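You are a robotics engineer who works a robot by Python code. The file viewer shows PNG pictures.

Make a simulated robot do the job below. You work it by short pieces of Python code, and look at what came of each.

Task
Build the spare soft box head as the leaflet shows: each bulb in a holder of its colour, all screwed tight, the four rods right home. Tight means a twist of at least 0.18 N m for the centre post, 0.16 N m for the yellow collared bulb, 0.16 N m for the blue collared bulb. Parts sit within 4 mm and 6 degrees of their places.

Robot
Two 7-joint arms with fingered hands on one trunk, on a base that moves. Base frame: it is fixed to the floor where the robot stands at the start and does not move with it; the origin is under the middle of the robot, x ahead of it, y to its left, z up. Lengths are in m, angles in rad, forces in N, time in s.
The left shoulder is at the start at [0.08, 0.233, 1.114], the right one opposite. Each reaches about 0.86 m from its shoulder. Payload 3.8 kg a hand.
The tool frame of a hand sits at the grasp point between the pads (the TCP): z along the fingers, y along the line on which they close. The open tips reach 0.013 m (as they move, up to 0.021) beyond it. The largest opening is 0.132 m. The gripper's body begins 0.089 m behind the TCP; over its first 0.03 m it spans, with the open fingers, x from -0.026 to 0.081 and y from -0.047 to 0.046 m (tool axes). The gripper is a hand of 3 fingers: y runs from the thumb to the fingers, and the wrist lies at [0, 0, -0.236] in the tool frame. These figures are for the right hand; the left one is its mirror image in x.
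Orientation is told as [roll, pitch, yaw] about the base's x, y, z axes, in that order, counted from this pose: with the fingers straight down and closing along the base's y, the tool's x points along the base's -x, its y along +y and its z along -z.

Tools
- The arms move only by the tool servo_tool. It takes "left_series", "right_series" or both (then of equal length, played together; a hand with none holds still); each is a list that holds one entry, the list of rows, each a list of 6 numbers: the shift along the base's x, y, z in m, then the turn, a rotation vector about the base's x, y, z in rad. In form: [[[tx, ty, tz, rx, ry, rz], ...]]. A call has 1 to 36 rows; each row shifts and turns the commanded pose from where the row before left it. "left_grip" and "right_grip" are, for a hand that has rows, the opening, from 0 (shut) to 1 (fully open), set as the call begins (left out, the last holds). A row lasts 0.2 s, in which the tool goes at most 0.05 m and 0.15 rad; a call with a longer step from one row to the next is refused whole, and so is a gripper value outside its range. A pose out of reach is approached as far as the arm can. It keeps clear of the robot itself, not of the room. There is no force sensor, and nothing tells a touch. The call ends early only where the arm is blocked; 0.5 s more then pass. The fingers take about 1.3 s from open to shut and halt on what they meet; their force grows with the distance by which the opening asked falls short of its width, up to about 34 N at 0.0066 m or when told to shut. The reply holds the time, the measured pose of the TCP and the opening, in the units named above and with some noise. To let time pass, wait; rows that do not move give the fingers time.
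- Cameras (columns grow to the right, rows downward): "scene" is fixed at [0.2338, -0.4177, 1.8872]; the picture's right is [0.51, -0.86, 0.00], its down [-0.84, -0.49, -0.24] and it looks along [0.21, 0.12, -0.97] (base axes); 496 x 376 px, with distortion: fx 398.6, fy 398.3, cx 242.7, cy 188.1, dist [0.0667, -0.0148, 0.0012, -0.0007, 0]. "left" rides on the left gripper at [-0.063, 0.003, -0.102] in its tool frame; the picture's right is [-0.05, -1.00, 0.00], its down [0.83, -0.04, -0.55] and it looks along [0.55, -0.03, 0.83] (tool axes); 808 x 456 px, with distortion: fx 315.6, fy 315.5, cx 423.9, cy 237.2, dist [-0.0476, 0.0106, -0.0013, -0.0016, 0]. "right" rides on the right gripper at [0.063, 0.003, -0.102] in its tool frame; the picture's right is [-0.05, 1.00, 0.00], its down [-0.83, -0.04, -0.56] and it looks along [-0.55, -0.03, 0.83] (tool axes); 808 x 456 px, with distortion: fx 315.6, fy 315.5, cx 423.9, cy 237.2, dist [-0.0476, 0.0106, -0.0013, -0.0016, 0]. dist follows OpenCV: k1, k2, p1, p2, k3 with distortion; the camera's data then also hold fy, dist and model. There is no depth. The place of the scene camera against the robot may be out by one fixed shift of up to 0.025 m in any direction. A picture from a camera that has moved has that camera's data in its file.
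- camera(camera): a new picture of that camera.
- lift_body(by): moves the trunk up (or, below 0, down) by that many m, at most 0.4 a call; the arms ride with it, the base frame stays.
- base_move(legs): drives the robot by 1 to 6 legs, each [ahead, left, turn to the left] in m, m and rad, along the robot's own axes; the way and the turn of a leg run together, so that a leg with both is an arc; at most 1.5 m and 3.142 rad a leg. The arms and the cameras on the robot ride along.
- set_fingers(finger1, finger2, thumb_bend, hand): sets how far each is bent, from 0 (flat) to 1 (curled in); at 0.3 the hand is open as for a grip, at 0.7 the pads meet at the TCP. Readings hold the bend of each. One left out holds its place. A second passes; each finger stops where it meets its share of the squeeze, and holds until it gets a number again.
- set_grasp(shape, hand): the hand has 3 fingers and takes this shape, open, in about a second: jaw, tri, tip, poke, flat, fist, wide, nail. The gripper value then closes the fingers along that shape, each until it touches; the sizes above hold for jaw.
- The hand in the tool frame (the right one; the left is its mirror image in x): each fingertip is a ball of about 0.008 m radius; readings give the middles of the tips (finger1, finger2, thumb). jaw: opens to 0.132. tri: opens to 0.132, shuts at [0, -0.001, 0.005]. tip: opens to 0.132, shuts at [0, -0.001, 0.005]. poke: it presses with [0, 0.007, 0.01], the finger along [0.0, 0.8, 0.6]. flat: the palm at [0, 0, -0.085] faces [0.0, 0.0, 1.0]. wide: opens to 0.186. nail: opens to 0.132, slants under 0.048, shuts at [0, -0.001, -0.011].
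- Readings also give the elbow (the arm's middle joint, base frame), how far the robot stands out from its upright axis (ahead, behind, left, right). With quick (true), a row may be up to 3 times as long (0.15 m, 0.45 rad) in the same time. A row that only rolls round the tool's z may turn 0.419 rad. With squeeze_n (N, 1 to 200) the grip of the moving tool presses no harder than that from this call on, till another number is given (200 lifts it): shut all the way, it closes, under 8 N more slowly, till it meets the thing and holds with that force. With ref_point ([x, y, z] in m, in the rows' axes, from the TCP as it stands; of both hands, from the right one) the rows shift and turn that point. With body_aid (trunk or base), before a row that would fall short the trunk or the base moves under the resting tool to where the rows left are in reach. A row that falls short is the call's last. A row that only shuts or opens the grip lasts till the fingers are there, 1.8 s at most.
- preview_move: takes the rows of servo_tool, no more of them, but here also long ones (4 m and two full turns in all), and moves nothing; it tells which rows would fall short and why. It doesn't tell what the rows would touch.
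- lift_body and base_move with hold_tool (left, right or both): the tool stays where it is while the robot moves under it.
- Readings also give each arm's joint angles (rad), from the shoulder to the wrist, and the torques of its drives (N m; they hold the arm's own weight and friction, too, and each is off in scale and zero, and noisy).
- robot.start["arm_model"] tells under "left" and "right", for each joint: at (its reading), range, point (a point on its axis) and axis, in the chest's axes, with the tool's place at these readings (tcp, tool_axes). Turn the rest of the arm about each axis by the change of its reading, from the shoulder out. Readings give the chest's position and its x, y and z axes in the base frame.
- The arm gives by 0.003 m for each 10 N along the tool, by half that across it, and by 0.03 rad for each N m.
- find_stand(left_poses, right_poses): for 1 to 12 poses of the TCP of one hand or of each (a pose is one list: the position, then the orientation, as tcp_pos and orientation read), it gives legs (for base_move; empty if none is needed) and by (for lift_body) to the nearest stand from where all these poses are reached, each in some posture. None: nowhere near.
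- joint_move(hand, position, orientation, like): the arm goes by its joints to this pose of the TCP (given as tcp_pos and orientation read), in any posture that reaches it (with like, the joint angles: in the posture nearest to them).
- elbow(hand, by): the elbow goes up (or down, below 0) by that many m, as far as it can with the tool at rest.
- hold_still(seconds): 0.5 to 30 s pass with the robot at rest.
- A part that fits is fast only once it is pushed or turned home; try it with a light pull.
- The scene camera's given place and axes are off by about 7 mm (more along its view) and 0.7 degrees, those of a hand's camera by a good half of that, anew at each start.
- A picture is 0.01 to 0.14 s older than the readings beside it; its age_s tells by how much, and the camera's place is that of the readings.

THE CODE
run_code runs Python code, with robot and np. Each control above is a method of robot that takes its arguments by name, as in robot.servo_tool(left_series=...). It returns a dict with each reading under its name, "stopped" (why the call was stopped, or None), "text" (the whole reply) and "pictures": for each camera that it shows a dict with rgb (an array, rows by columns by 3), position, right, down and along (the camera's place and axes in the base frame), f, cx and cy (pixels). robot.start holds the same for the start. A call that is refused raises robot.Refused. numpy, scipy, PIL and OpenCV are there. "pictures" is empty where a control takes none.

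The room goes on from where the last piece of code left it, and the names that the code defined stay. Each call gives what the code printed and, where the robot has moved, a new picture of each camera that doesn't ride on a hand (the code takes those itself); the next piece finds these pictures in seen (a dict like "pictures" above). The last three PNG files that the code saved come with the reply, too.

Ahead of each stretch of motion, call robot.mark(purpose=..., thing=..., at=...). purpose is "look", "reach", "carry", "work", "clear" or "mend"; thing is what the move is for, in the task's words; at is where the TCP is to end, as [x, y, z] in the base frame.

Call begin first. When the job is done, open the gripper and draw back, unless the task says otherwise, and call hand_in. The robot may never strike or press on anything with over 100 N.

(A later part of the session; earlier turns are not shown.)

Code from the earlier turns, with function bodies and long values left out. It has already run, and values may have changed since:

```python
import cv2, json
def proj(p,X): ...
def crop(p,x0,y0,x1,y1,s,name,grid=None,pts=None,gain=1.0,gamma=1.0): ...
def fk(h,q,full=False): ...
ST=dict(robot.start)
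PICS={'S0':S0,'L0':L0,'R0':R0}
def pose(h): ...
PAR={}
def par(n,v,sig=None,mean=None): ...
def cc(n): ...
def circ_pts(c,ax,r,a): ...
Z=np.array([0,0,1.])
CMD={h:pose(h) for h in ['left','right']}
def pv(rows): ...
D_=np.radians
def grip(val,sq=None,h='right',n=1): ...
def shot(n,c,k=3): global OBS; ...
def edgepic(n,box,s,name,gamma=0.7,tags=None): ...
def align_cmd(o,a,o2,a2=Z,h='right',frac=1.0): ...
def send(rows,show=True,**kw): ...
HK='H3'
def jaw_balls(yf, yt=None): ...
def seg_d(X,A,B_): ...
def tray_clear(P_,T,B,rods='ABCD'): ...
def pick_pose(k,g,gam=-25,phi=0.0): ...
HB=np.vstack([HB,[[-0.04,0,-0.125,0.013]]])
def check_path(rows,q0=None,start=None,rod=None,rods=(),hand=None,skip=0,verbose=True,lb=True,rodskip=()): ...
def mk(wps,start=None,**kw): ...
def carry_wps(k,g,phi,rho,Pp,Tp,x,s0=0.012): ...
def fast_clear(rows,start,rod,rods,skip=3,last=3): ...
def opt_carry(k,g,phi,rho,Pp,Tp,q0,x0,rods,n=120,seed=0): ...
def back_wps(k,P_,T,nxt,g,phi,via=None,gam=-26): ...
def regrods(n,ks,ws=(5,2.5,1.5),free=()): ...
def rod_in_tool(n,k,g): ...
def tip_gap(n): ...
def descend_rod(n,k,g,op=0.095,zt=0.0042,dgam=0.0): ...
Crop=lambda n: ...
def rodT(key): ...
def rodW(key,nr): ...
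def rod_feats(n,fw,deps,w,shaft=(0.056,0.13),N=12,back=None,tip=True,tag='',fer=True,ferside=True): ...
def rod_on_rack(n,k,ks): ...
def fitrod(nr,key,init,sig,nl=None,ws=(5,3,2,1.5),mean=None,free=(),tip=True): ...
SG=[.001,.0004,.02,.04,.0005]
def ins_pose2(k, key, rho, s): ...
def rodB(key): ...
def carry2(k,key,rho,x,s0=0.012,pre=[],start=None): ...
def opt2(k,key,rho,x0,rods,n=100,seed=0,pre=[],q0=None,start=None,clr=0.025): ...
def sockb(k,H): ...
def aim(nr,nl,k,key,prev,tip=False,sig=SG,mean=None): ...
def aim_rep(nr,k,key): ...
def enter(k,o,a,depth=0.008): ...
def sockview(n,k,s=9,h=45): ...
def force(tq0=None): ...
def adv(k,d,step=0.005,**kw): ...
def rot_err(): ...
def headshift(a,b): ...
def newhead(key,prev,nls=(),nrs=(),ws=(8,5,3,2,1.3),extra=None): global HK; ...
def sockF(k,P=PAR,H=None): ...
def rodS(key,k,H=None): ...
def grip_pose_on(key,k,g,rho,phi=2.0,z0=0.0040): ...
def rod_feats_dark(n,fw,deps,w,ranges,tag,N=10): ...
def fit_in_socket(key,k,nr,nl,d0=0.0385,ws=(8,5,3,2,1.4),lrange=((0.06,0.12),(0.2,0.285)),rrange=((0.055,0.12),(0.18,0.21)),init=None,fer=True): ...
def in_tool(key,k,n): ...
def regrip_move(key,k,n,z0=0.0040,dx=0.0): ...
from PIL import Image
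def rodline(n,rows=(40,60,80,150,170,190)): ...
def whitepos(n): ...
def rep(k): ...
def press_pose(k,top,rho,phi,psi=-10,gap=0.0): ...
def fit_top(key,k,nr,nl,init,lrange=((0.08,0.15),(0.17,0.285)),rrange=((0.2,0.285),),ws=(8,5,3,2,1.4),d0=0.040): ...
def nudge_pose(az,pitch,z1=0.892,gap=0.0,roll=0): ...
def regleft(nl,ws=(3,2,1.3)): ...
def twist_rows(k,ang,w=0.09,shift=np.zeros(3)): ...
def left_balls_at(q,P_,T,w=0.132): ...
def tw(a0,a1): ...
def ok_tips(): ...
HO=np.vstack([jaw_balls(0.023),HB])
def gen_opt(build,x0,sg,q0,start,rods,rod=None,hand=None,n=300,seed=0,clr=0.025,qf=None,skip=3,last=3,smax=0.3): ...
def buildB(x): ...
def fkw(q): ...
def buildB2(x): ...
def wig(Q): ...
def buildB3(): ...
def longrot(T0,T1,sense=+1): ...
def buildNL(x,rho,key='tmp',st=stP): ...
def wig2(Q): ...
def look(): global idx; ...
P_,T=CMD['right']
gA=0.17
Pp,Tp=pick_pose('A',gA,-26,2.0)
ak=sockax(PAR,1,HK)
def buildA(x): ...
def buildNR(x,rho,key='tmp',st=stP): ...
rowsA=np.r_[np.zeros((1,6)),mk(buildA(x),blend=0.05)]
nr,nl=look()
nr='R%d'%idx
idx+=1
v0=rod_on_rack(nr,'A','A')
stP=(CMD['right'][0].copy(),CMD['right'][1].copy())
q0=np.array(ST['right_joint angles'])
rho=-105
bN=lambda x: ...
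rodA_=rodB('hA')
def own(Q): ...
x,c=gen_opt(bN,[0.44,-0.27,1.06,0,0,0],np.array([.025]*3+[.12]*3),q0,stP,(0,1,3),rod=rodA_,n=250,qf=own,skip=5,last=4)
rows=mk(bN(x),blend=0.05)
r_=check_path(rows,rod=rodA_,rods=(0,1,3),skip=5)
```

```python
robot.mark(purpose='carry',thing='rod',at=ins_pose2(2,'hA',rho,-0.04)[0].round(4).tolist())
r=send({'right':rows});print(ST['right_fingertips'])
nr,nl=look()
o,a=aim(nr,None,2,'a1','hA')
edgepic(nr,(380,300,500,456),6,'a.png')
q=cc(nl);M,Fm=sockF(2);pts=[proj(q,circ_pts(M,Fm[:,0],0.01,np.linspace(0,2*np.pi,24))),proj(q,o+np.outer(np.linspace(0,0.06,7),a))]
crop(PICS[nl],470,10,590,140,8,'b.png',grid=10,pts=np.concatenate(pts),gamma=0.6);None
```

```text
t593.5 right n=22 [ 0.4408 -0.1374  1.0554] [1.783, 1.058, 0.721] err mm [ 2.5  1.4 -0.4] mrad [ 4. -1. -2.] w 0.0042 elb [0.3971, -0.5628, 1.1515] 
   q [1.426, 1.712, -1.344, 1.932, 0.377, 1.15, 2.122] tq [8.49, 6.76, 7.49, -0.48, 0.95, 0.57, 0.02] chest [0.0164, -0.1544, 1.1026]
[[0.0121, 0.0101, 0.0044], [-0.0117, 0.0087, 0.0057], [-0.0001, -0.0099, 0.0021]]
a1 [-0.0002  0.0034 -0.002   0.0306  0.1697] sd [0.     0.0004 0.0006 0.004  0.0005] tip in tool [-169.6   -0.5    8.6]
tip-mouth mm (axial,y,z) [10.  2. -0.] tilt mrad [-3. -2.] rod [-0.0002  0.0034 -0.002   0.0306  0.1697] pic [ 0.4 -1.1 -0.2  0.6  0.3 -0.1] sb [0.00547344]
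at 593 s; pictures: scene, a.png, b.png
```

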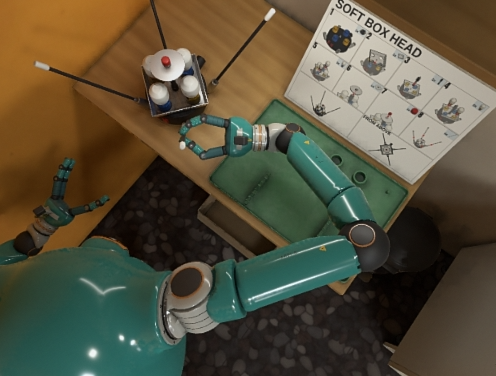

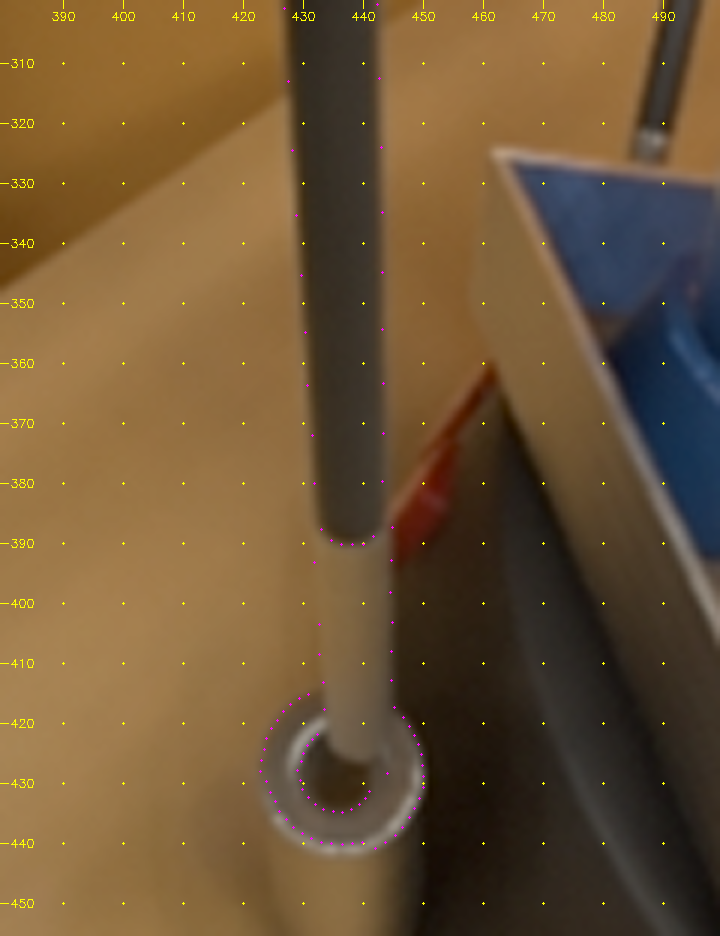

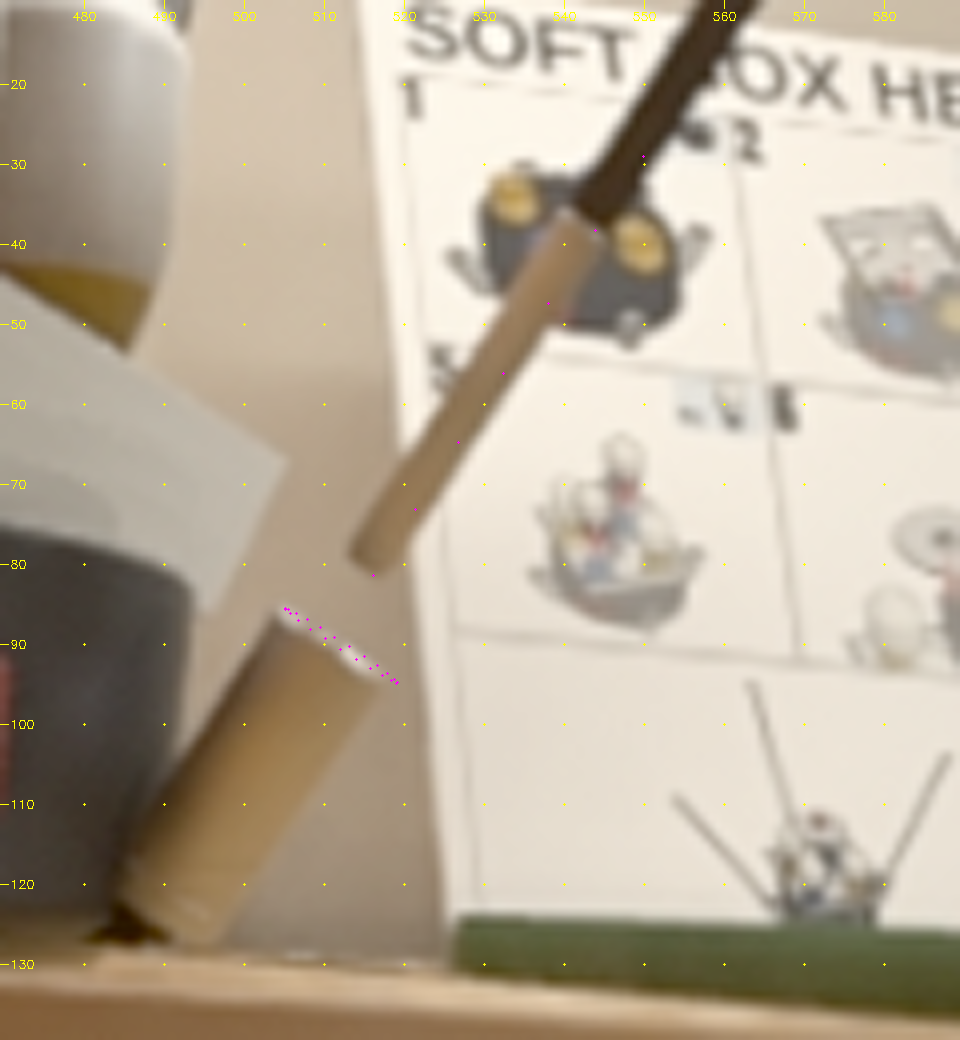

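```python
TQ0=np.array(ST['right_joint torques']);T=pose('right')[1];M,Fm=sockF(2);ak=Fm[:,0]
P1,T1=align_cmd(o,a,M+ak*0.003+T[:,1]*0.0006,ak)
r=send({'right':mk([(P1,T1,0.005)])},show=False);rep(2)
nr,nl=look();o,a=aim(nr,None,2,'a2','a1')
e=(o-M)@Fm;print(e)
if np.hypot(e[1],e[2])<0.0013:
    P1=CMD['right'][0]-Fm[:,1:]@e[1:]*0.5
    r=send({'right':mk([(P1-ak*0.002,None,0.004),(P1-ak*0.011,None,0.005)],blend=0.001)},show=False);rep(2)
    F=force()@ak;lag=(pose('right')[0]-CMD['right'][0])@ak
    if F<3.5 and lag<0.003: adv(2,0.033,0.008)
    nr,nl=look()
Image.fromarray(sockview(nr,2)).save('a.png');crop(PICS[nl],470,10,590,140,8,'b.png',grid=10,gamma=0.6);None
```

```text
t 594.3 F axial -0.3 F tool yz [0.3 0.7] lag mm 0.6 lat [1.1 0.1] rot [-6.  4.  2.] w 0.0042 [[0.0121, 0.0101, 0.0044], [-0.0117, 0.0087, 0.0057], [-0.0001, -0.0099, 0.0021]]
a2 [-0.0002  0.0034 -0.0019  0.0304  0.1697] sd [0.     0.0004 0.0006 0.004  0.0005] tip in tool [-169.6   -0.5    8.6]
tip-mouth mm (axial,y,z) [ 4.9  0.3 -1.1] tilt mrad [5. 0.] rod [-0.0002  0.0034 -0.0019  0.0304  0.1697] pic [-0.5 -0.5 -0.1  1.5  1.6 -0.1] sb [0.00548028]
[4.94674579e-03 5.50044727e-05 1.15240091e-03]
t 595.5 F axial -0.0 F tool yz [-0.2 -0.7] lag mm 0.4 lat [ 1.4 -0.2] rot [-1.  6.  2.] w 0.0042 [[0.0121, 0.0101, 0.0044], [-0.0117, 0.0087, 0.0057], [-0.0001, -0.0099, 0.0021]]
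t 597.0 adv 0.033 F axial -0.3 F tool yz [-0.1 -0.1] lag mm 0.3 lat [ 1.2 -0.5] w 0.0042 [[0.0121, 0.0101, 0.0044], [-0.0117, 0.0087, 0.0057], [-0.0001, -0.0099, 0.0021]] None
at 597 s; pictures: scene, a.png, b.png
```

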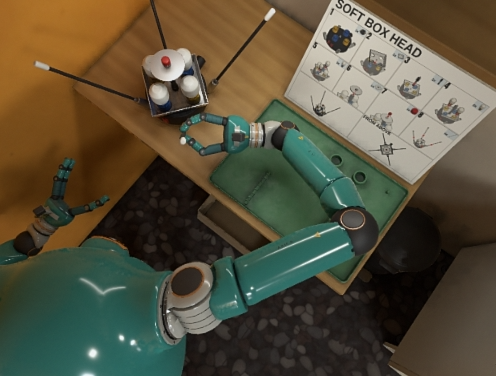

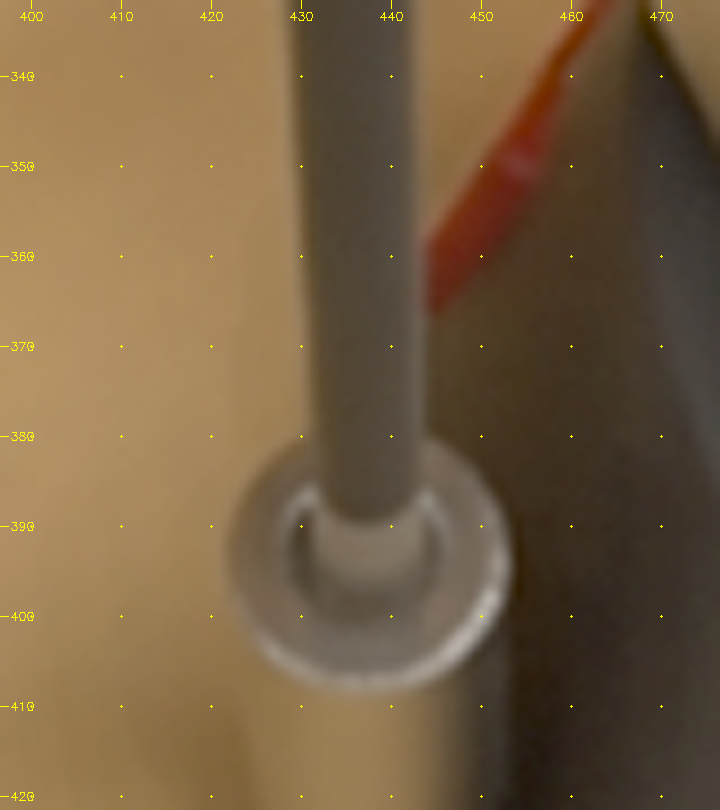

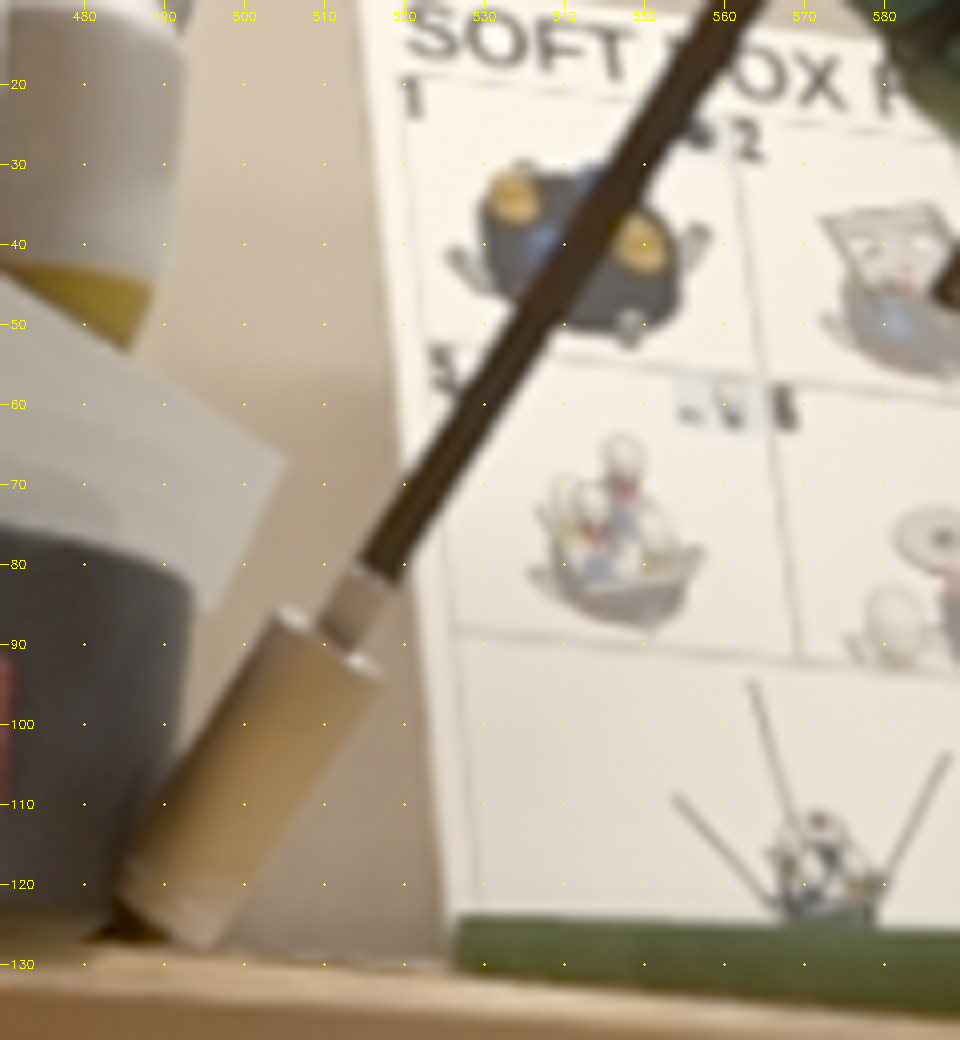

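```python
robot.mark(purpose='work',thing='rod',at=(CMD['right'][0]-ak*0.001).round(4).tolist())
adv(2,0.004,0.003);nl0=nl;nr,nl=look()
Image.fromarray(np.concatenate([crop(PICS[n],490,60,540,120,14,None,grid=10,gamma=0.6) for n in (nl0,nl)],1)).save('b.png')
```

```text
t 597.9 adv 0.004 F axial 7.6 F tool yz [ 0.2 -1. ] lag mm 3.5 lat [1.1 0.4] w 0.0042 [[0.0121, 0.0101, 0.0044], [-0.0117, 0.0087, 0.0057], [-0.0001, -0.0099, 0.0021]] None
at 598 s; pictures: scene, b.png
```

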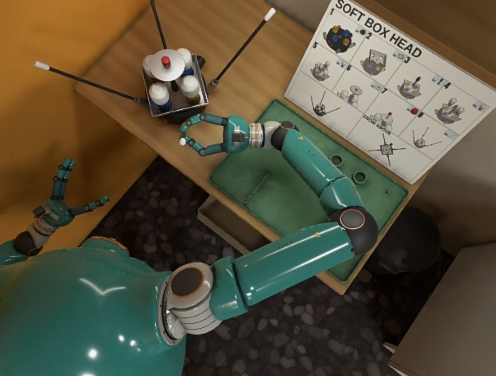

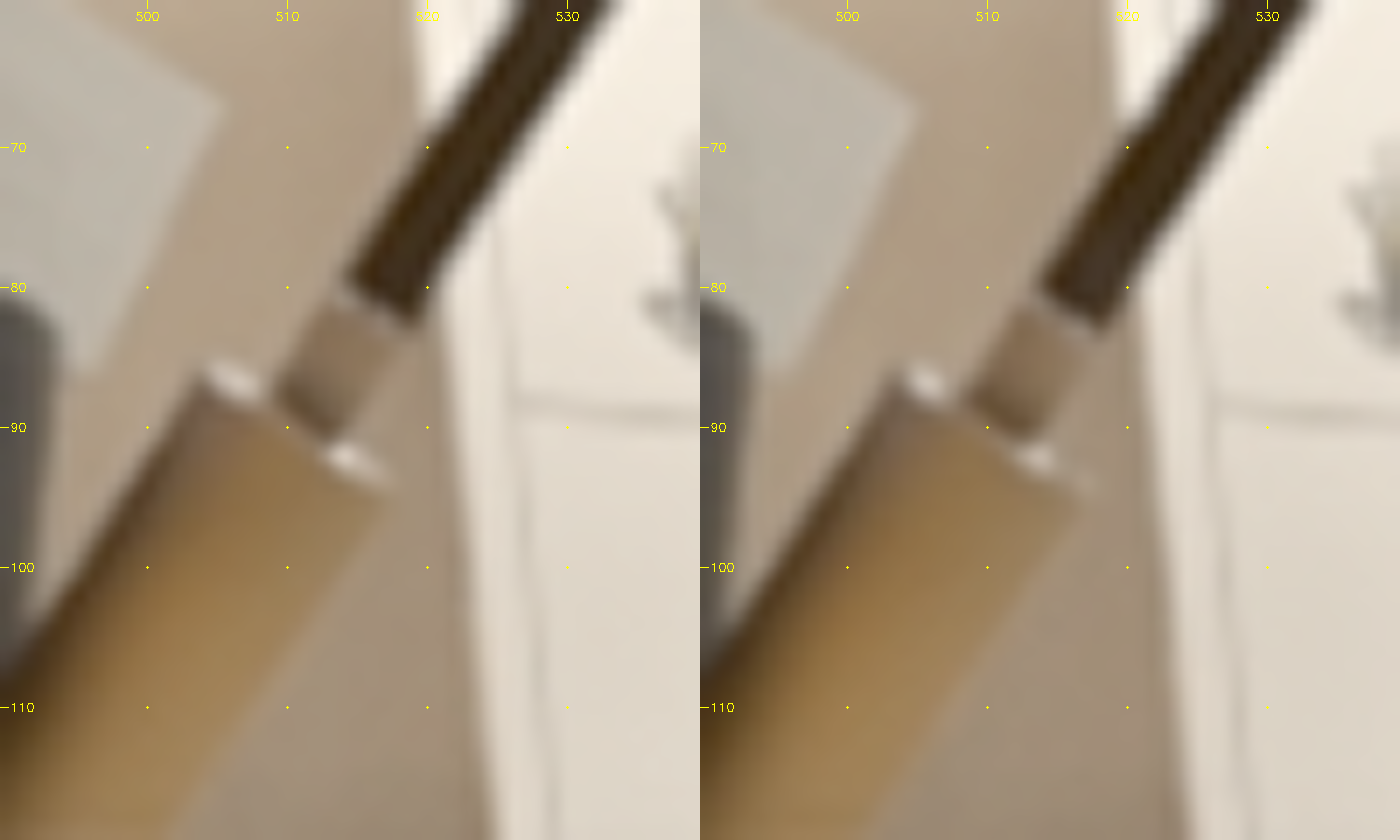

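```python
P_,T=CMD['right']
z=np.array([np.cos(D_(78)),np.sin(D_(78)),0.2]);z/=np.linalg.norm(z);x=Z-z*z[2];x/=np.linalg.norm(x);Tf=np.c_[x,np.cross(z,x),z]
Pf=np.array([0.46,-0.32,1.08])
best=None
for Pf,pit in [((0.46,-0.32,1.08),0.2),((0.50,-0.33,1.08),0.1),((0.50,-0.30,1.10),0.0),((0.52,-0.33,1.06),0.15)]:
    z=np.array([np.cos(D_(82)),np.sin(D_(82)),pit]);z/=np.linalg.norm(z);x=Z-z*z[2];x/=np.linalg.norm(x);Tf=np.c_[x,np.cross(z,x),z]
    rows=mk([(P_+ak*0.004-T[:,2]*0.04,None,0.02),(np.array(Pf),Tf,0.035)],blend=0.02);print(Pf,pit);r_=check_path(rows,rods=(0,1,2,3),hand=HO,skip=3)
```

```text
(0.46, -0.32, 1.08) 0.2
 n 9 qend [ 1.13  2.35 -1.61  2.19  0.87  1.38  2.11] margin [1.59 0.22 0.96 0.33 1.99 0.63 0.9 ] minJ4 1.77 step [0.06 0.13 0.06 0.1  0.11 0.06 0.04] err 0.0
    {}
(0.5, -0.33, 1.08) 0.1
 n 9 qend [ 1.17  2.33 -1.55  2.04  0.81  1.31  2.28] margin [1.59 0.24 1.02 0.47 2.05 0.7  0.72] minJ4 1.77 step [0.05 0.12 0.04 0.07 0.1  0.06 0.06] err 0.0
    {}
(0.5, -0.3, 1.1) 0.0
 n 9 qend [ 1.25  2.39 -1.44  2.11  0.75  1.12  2.43] margin [1.59 0.17 1.12 0.4  2.11 0.75 0.58] minJ4 1.77 step [0.03 0.13 0.02 0.08 0.09 0.06 0.09] err 0.0
    {}
(0.52, -0.33, 1.06) 0.15
 n 9 qend [ 1.15  2.21 -1.56  1.96  0.85  1.35  2.22] margin [1.59 0.35 1.01 0.55 2.02 0.66 0.78] minJ4 1.76 step [0.05 0.11 0.04 0.05 0.1  0.06 0.05] err 0.0
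    {}
at 598 s; pictures: none, as the robot has not moved
```

```python
Pf=np.array((0.50,-0.33,1.07));z=np.array([np.cos(D_(80)),np.sin(D_(80)),0.15]);z/=np.linalg.norm(z);x=Z-z*z[2];x/=np.linalg.norm(x);Tf=np.c_[x,np.cross(z,x),z]
robot.mark(purpose='clear',thing='rod',at=Pf.round(4).tolist())
r=send({'right':mk([(P_+ak*0.003,None,0.004)])},show=False)
rows=np.r_[np.zeros((1,6)),mk([(P_+ak*0.006-T[:,2]*0.04,None,0.02),(Pf,Tf,0.035)],blend=0.02)];check_path(rows,rods=(0,1,2,3),hand=np.vstack([jaw_balls(0.074),HB]),skip=5);assert pv({'right':rows})
r=send({'right':rows[:4]},right_grip=0.25,show=False);r=send({'right':rows[4:]},right_grip=1.0)
nr,nl=look();shot('Sf','scene')
Image.fromarray(PICS[nr]['rgb']).resize((1616,912),Image.BICUBIC).save('a.png')
crop(PICS[nl],300,0,600,150,5,'b.png',gamma=0.7)
Image.fromarray(np.concatenate([cv2.resize(PICS[n]['rgb'],None,fx=2,fy=2,interpolation=cv2.INTER_CUBIC) for n in ('S0','Sf')],1)).save('c.png')
```

```text
n 10 qend [ 1.14  2.29 -1.58  2.06  0.87  1.33  2.18] margin [1.58 0.27 0.99 0.45 1.99 0.67 0.83] minJ4 1.77 step [0.05 0.12 0.05 0.07 0.11 0.06 0.05] err 0.0
    {}
preview 10 rows: every row is in reach
t602.5 right n=6 [ 0.5013 -0.3307  1.0702] [-3.135, 1.426, 1.402] err mm [ 1.3 -0.7  0.2] mrad [-4.  2. -1.] w 0.1313 elb [0.2601, -0.6163, 1.2498] 
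   q [1.175, 2.288, -1.604, 2.059, 0.86, 1.316, 2.187] tq [2.34, 8.24, 5.12, -1.18, 0.54, 0.84, -0.08] chest [0.0163, -0.1533, 1.1012]
at 602 s; pictures: scene, a.png, b.png, c.png
```

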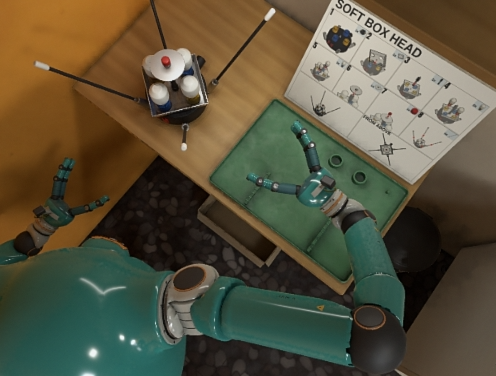

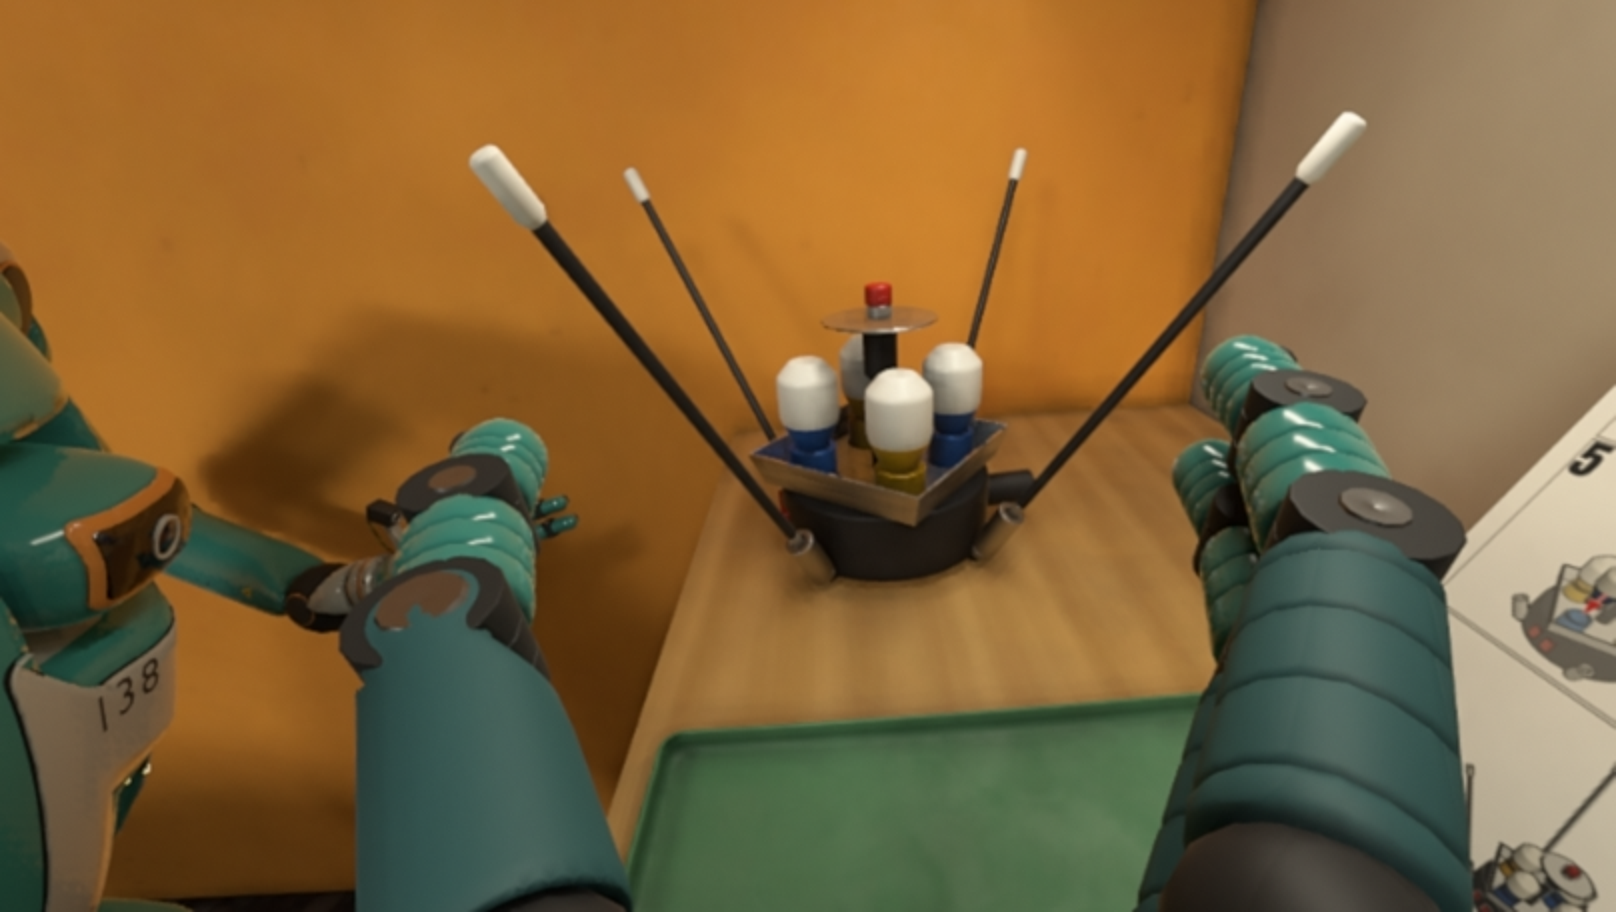

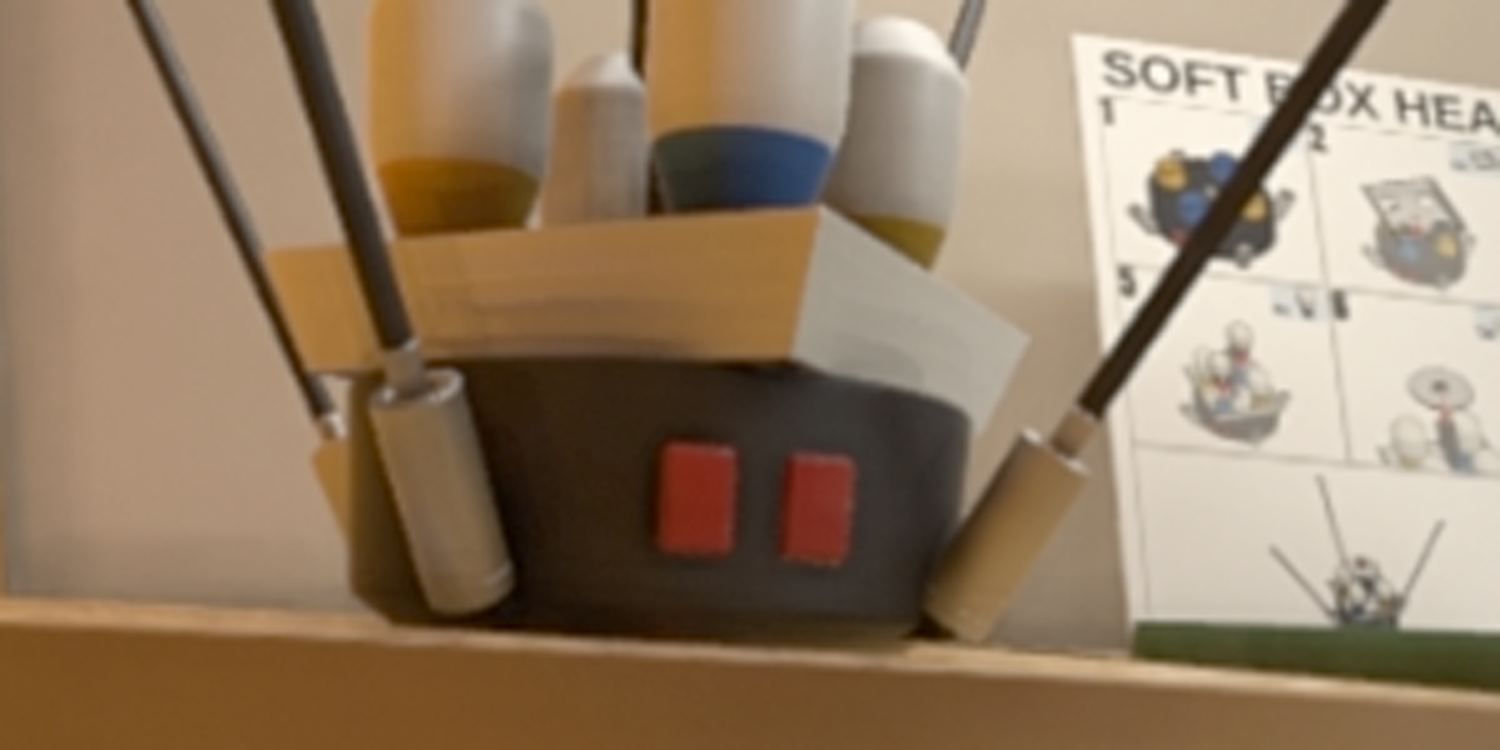

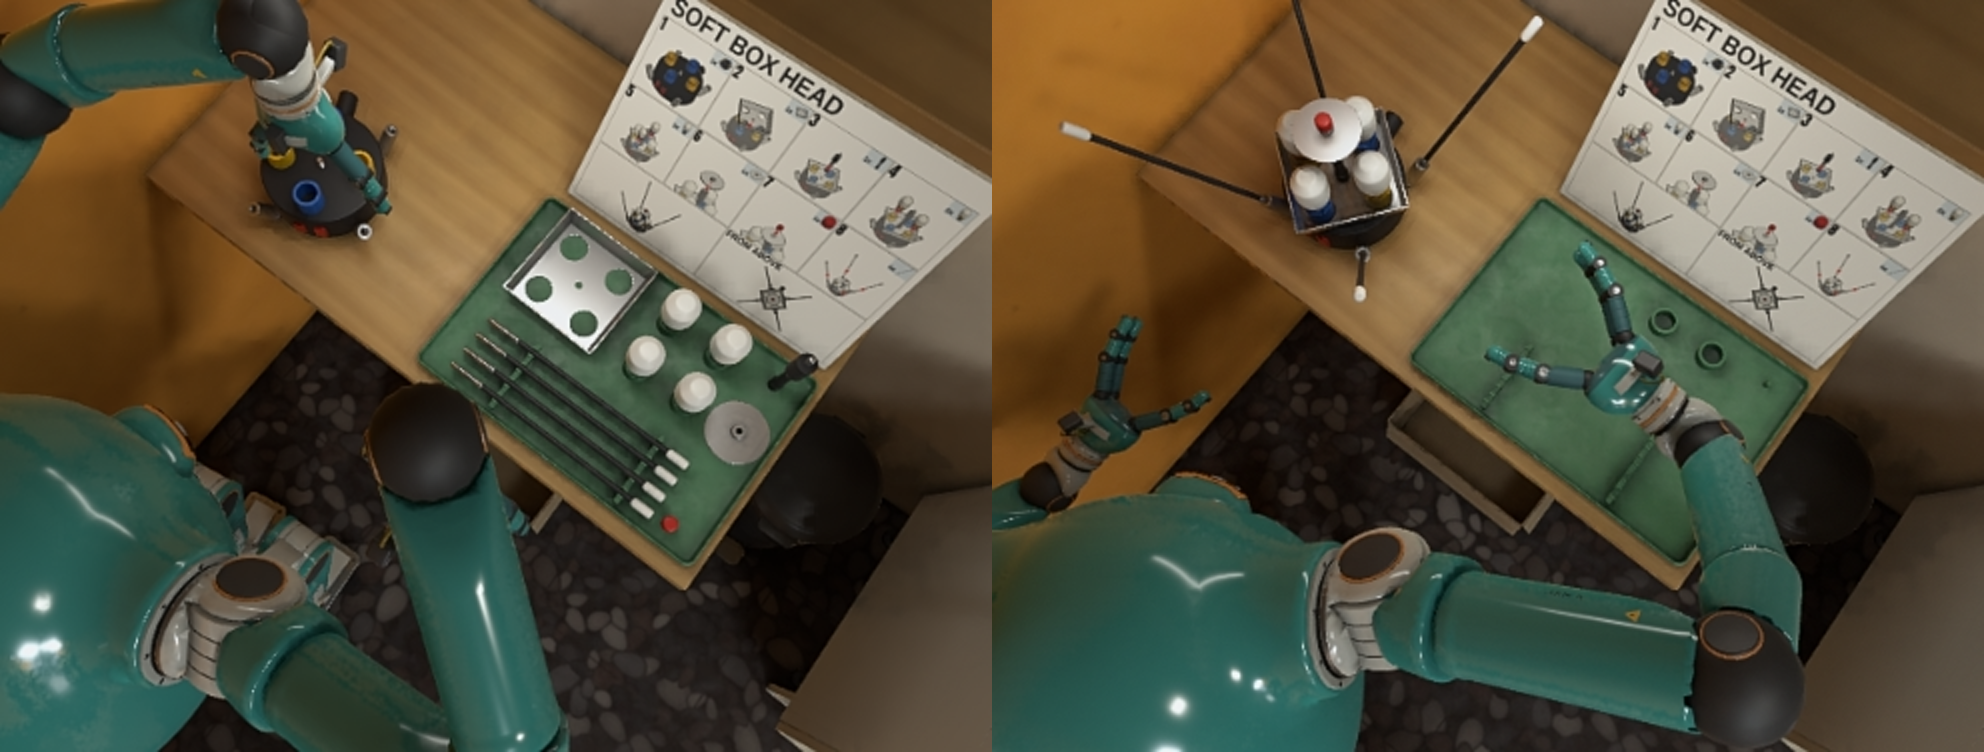

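```python
q=cc(nr);pts=[]
for k in range(4):
    M,Fm=sockF(k);a=Fm@np.array([1,0.035,0]);a/=np.linalg.norm(a)
    pts.append(proj(q,np.array([M,M+a*0.010,M+a*0.2515,M+a*0.28])))
ims=[]
for k in range(4):
    c=pts[k][2:].mean(0);ims.append(crop(q,c[0]-25,c[1]-25,c[0]+25,c[1]+25,8,None,pts=pts[k],gamma=0.8))
im2=[]
for k in range(4):
    c=pts[k][0];im2.append(crop(q,c[0]-25,c[1]-25,c[0]+25,c[1]+25,8,None,pts=pts[k],gamma=0.6))
Image.fromarray(np.concatenate([np.concatenate([i[:400,:400] for i in ims],1),np.concatenate([i[:400,:400] for i in im2],1)],0)).save('a.png')
# head shift in the fixed camera: near-right socket mouth and near-left, start against end
Image.fromarray(np.concatenate([crop(PICS[n],115,40,235,140,7,None,grid=10,gamma=0.7) for n in ('S0','Sf')],1)).save('b.png')
crop(PICS[nr],720,210,808,456,5,'c.png',gamma=1.0)
print(PAR[HK],np.linalg.norm(PAR[HK][:2]-np.array([0.5712,0.0472])))
```

```text
[ 0.5757114   0.00294832 -0.00413462] 0.044481047466215305
at 602 s; pictures: a.png, b.png, c.png
```

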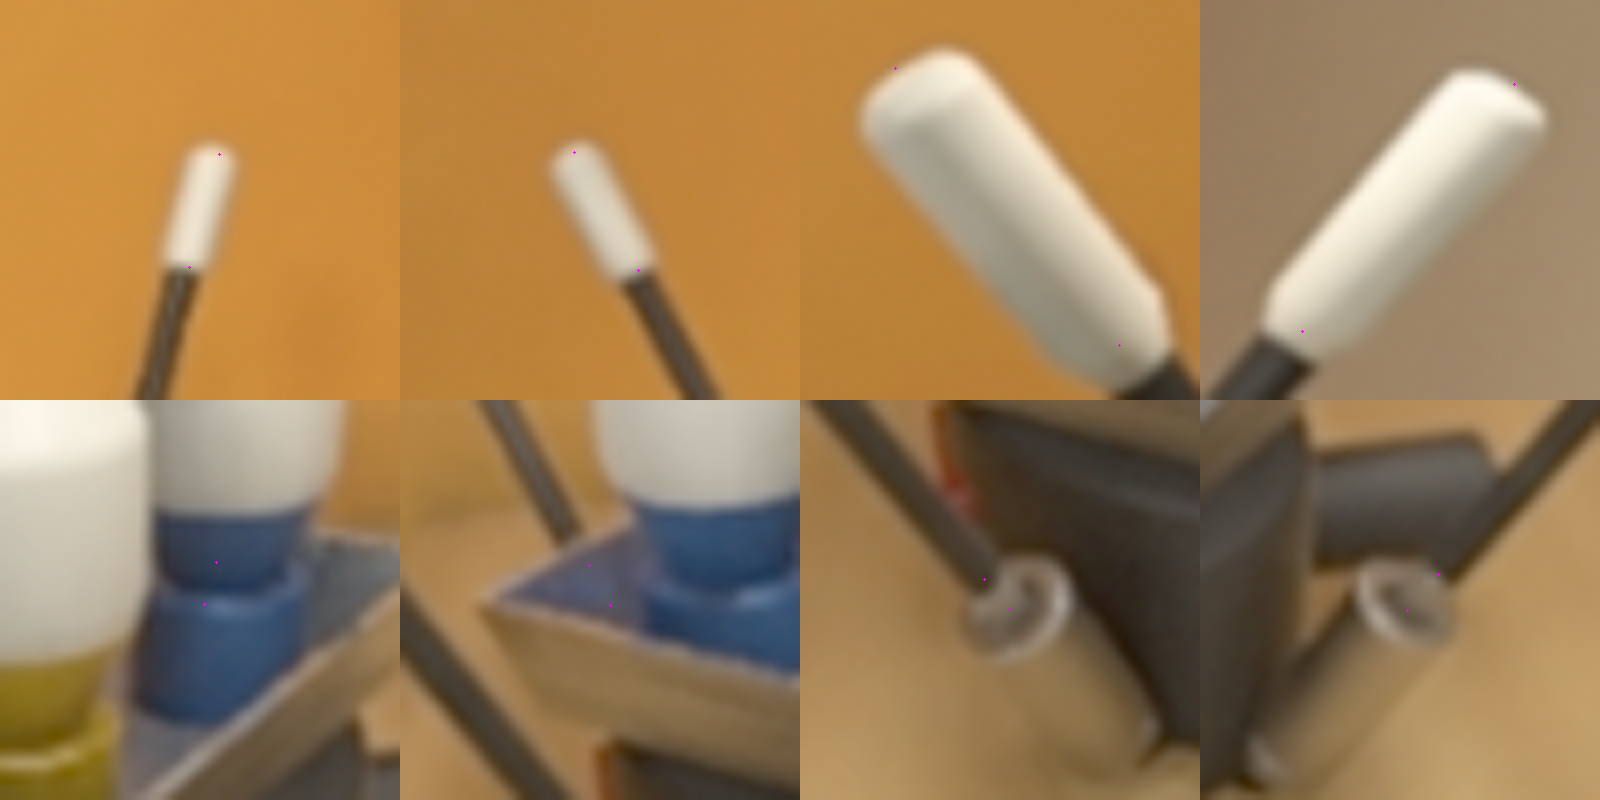

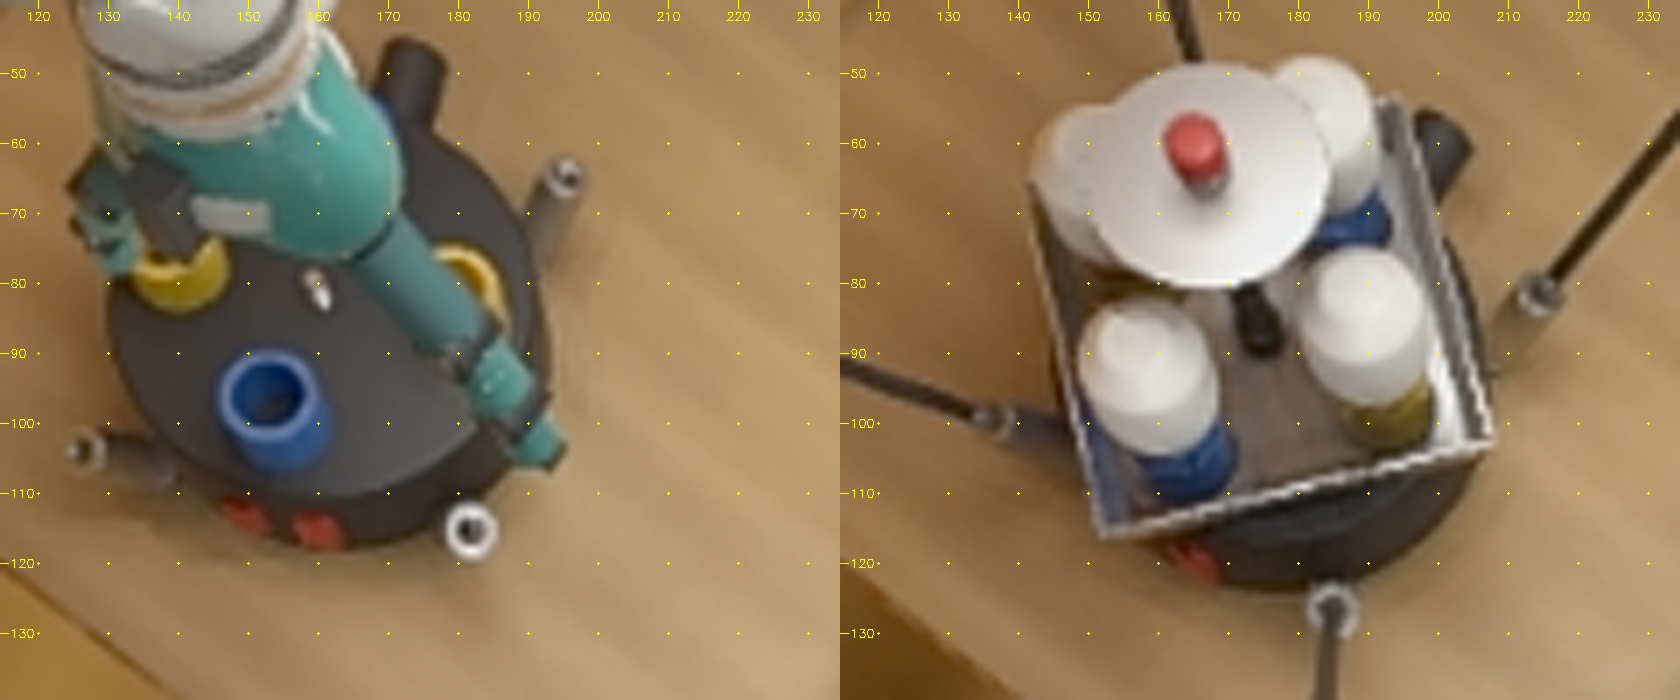

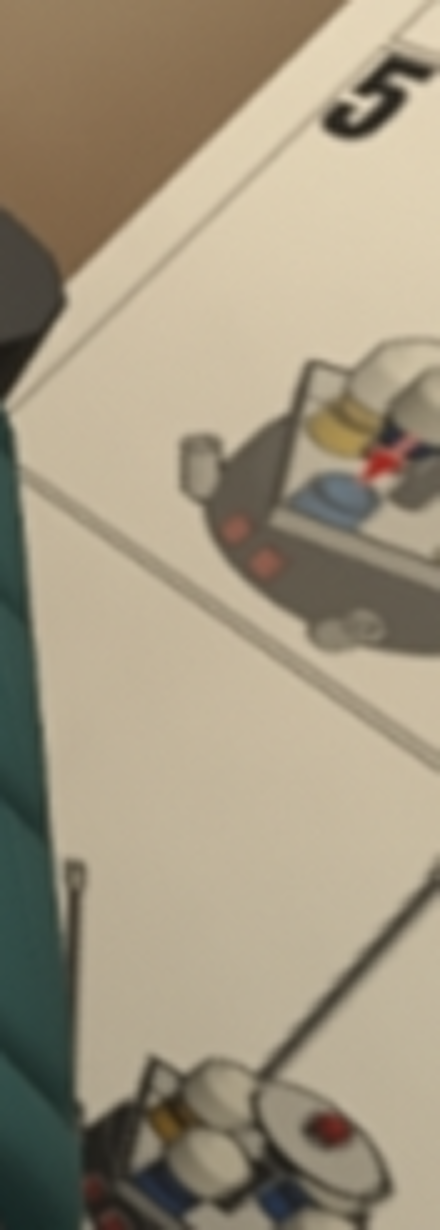

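Request:
hand_in()

```text
Handed in.
```

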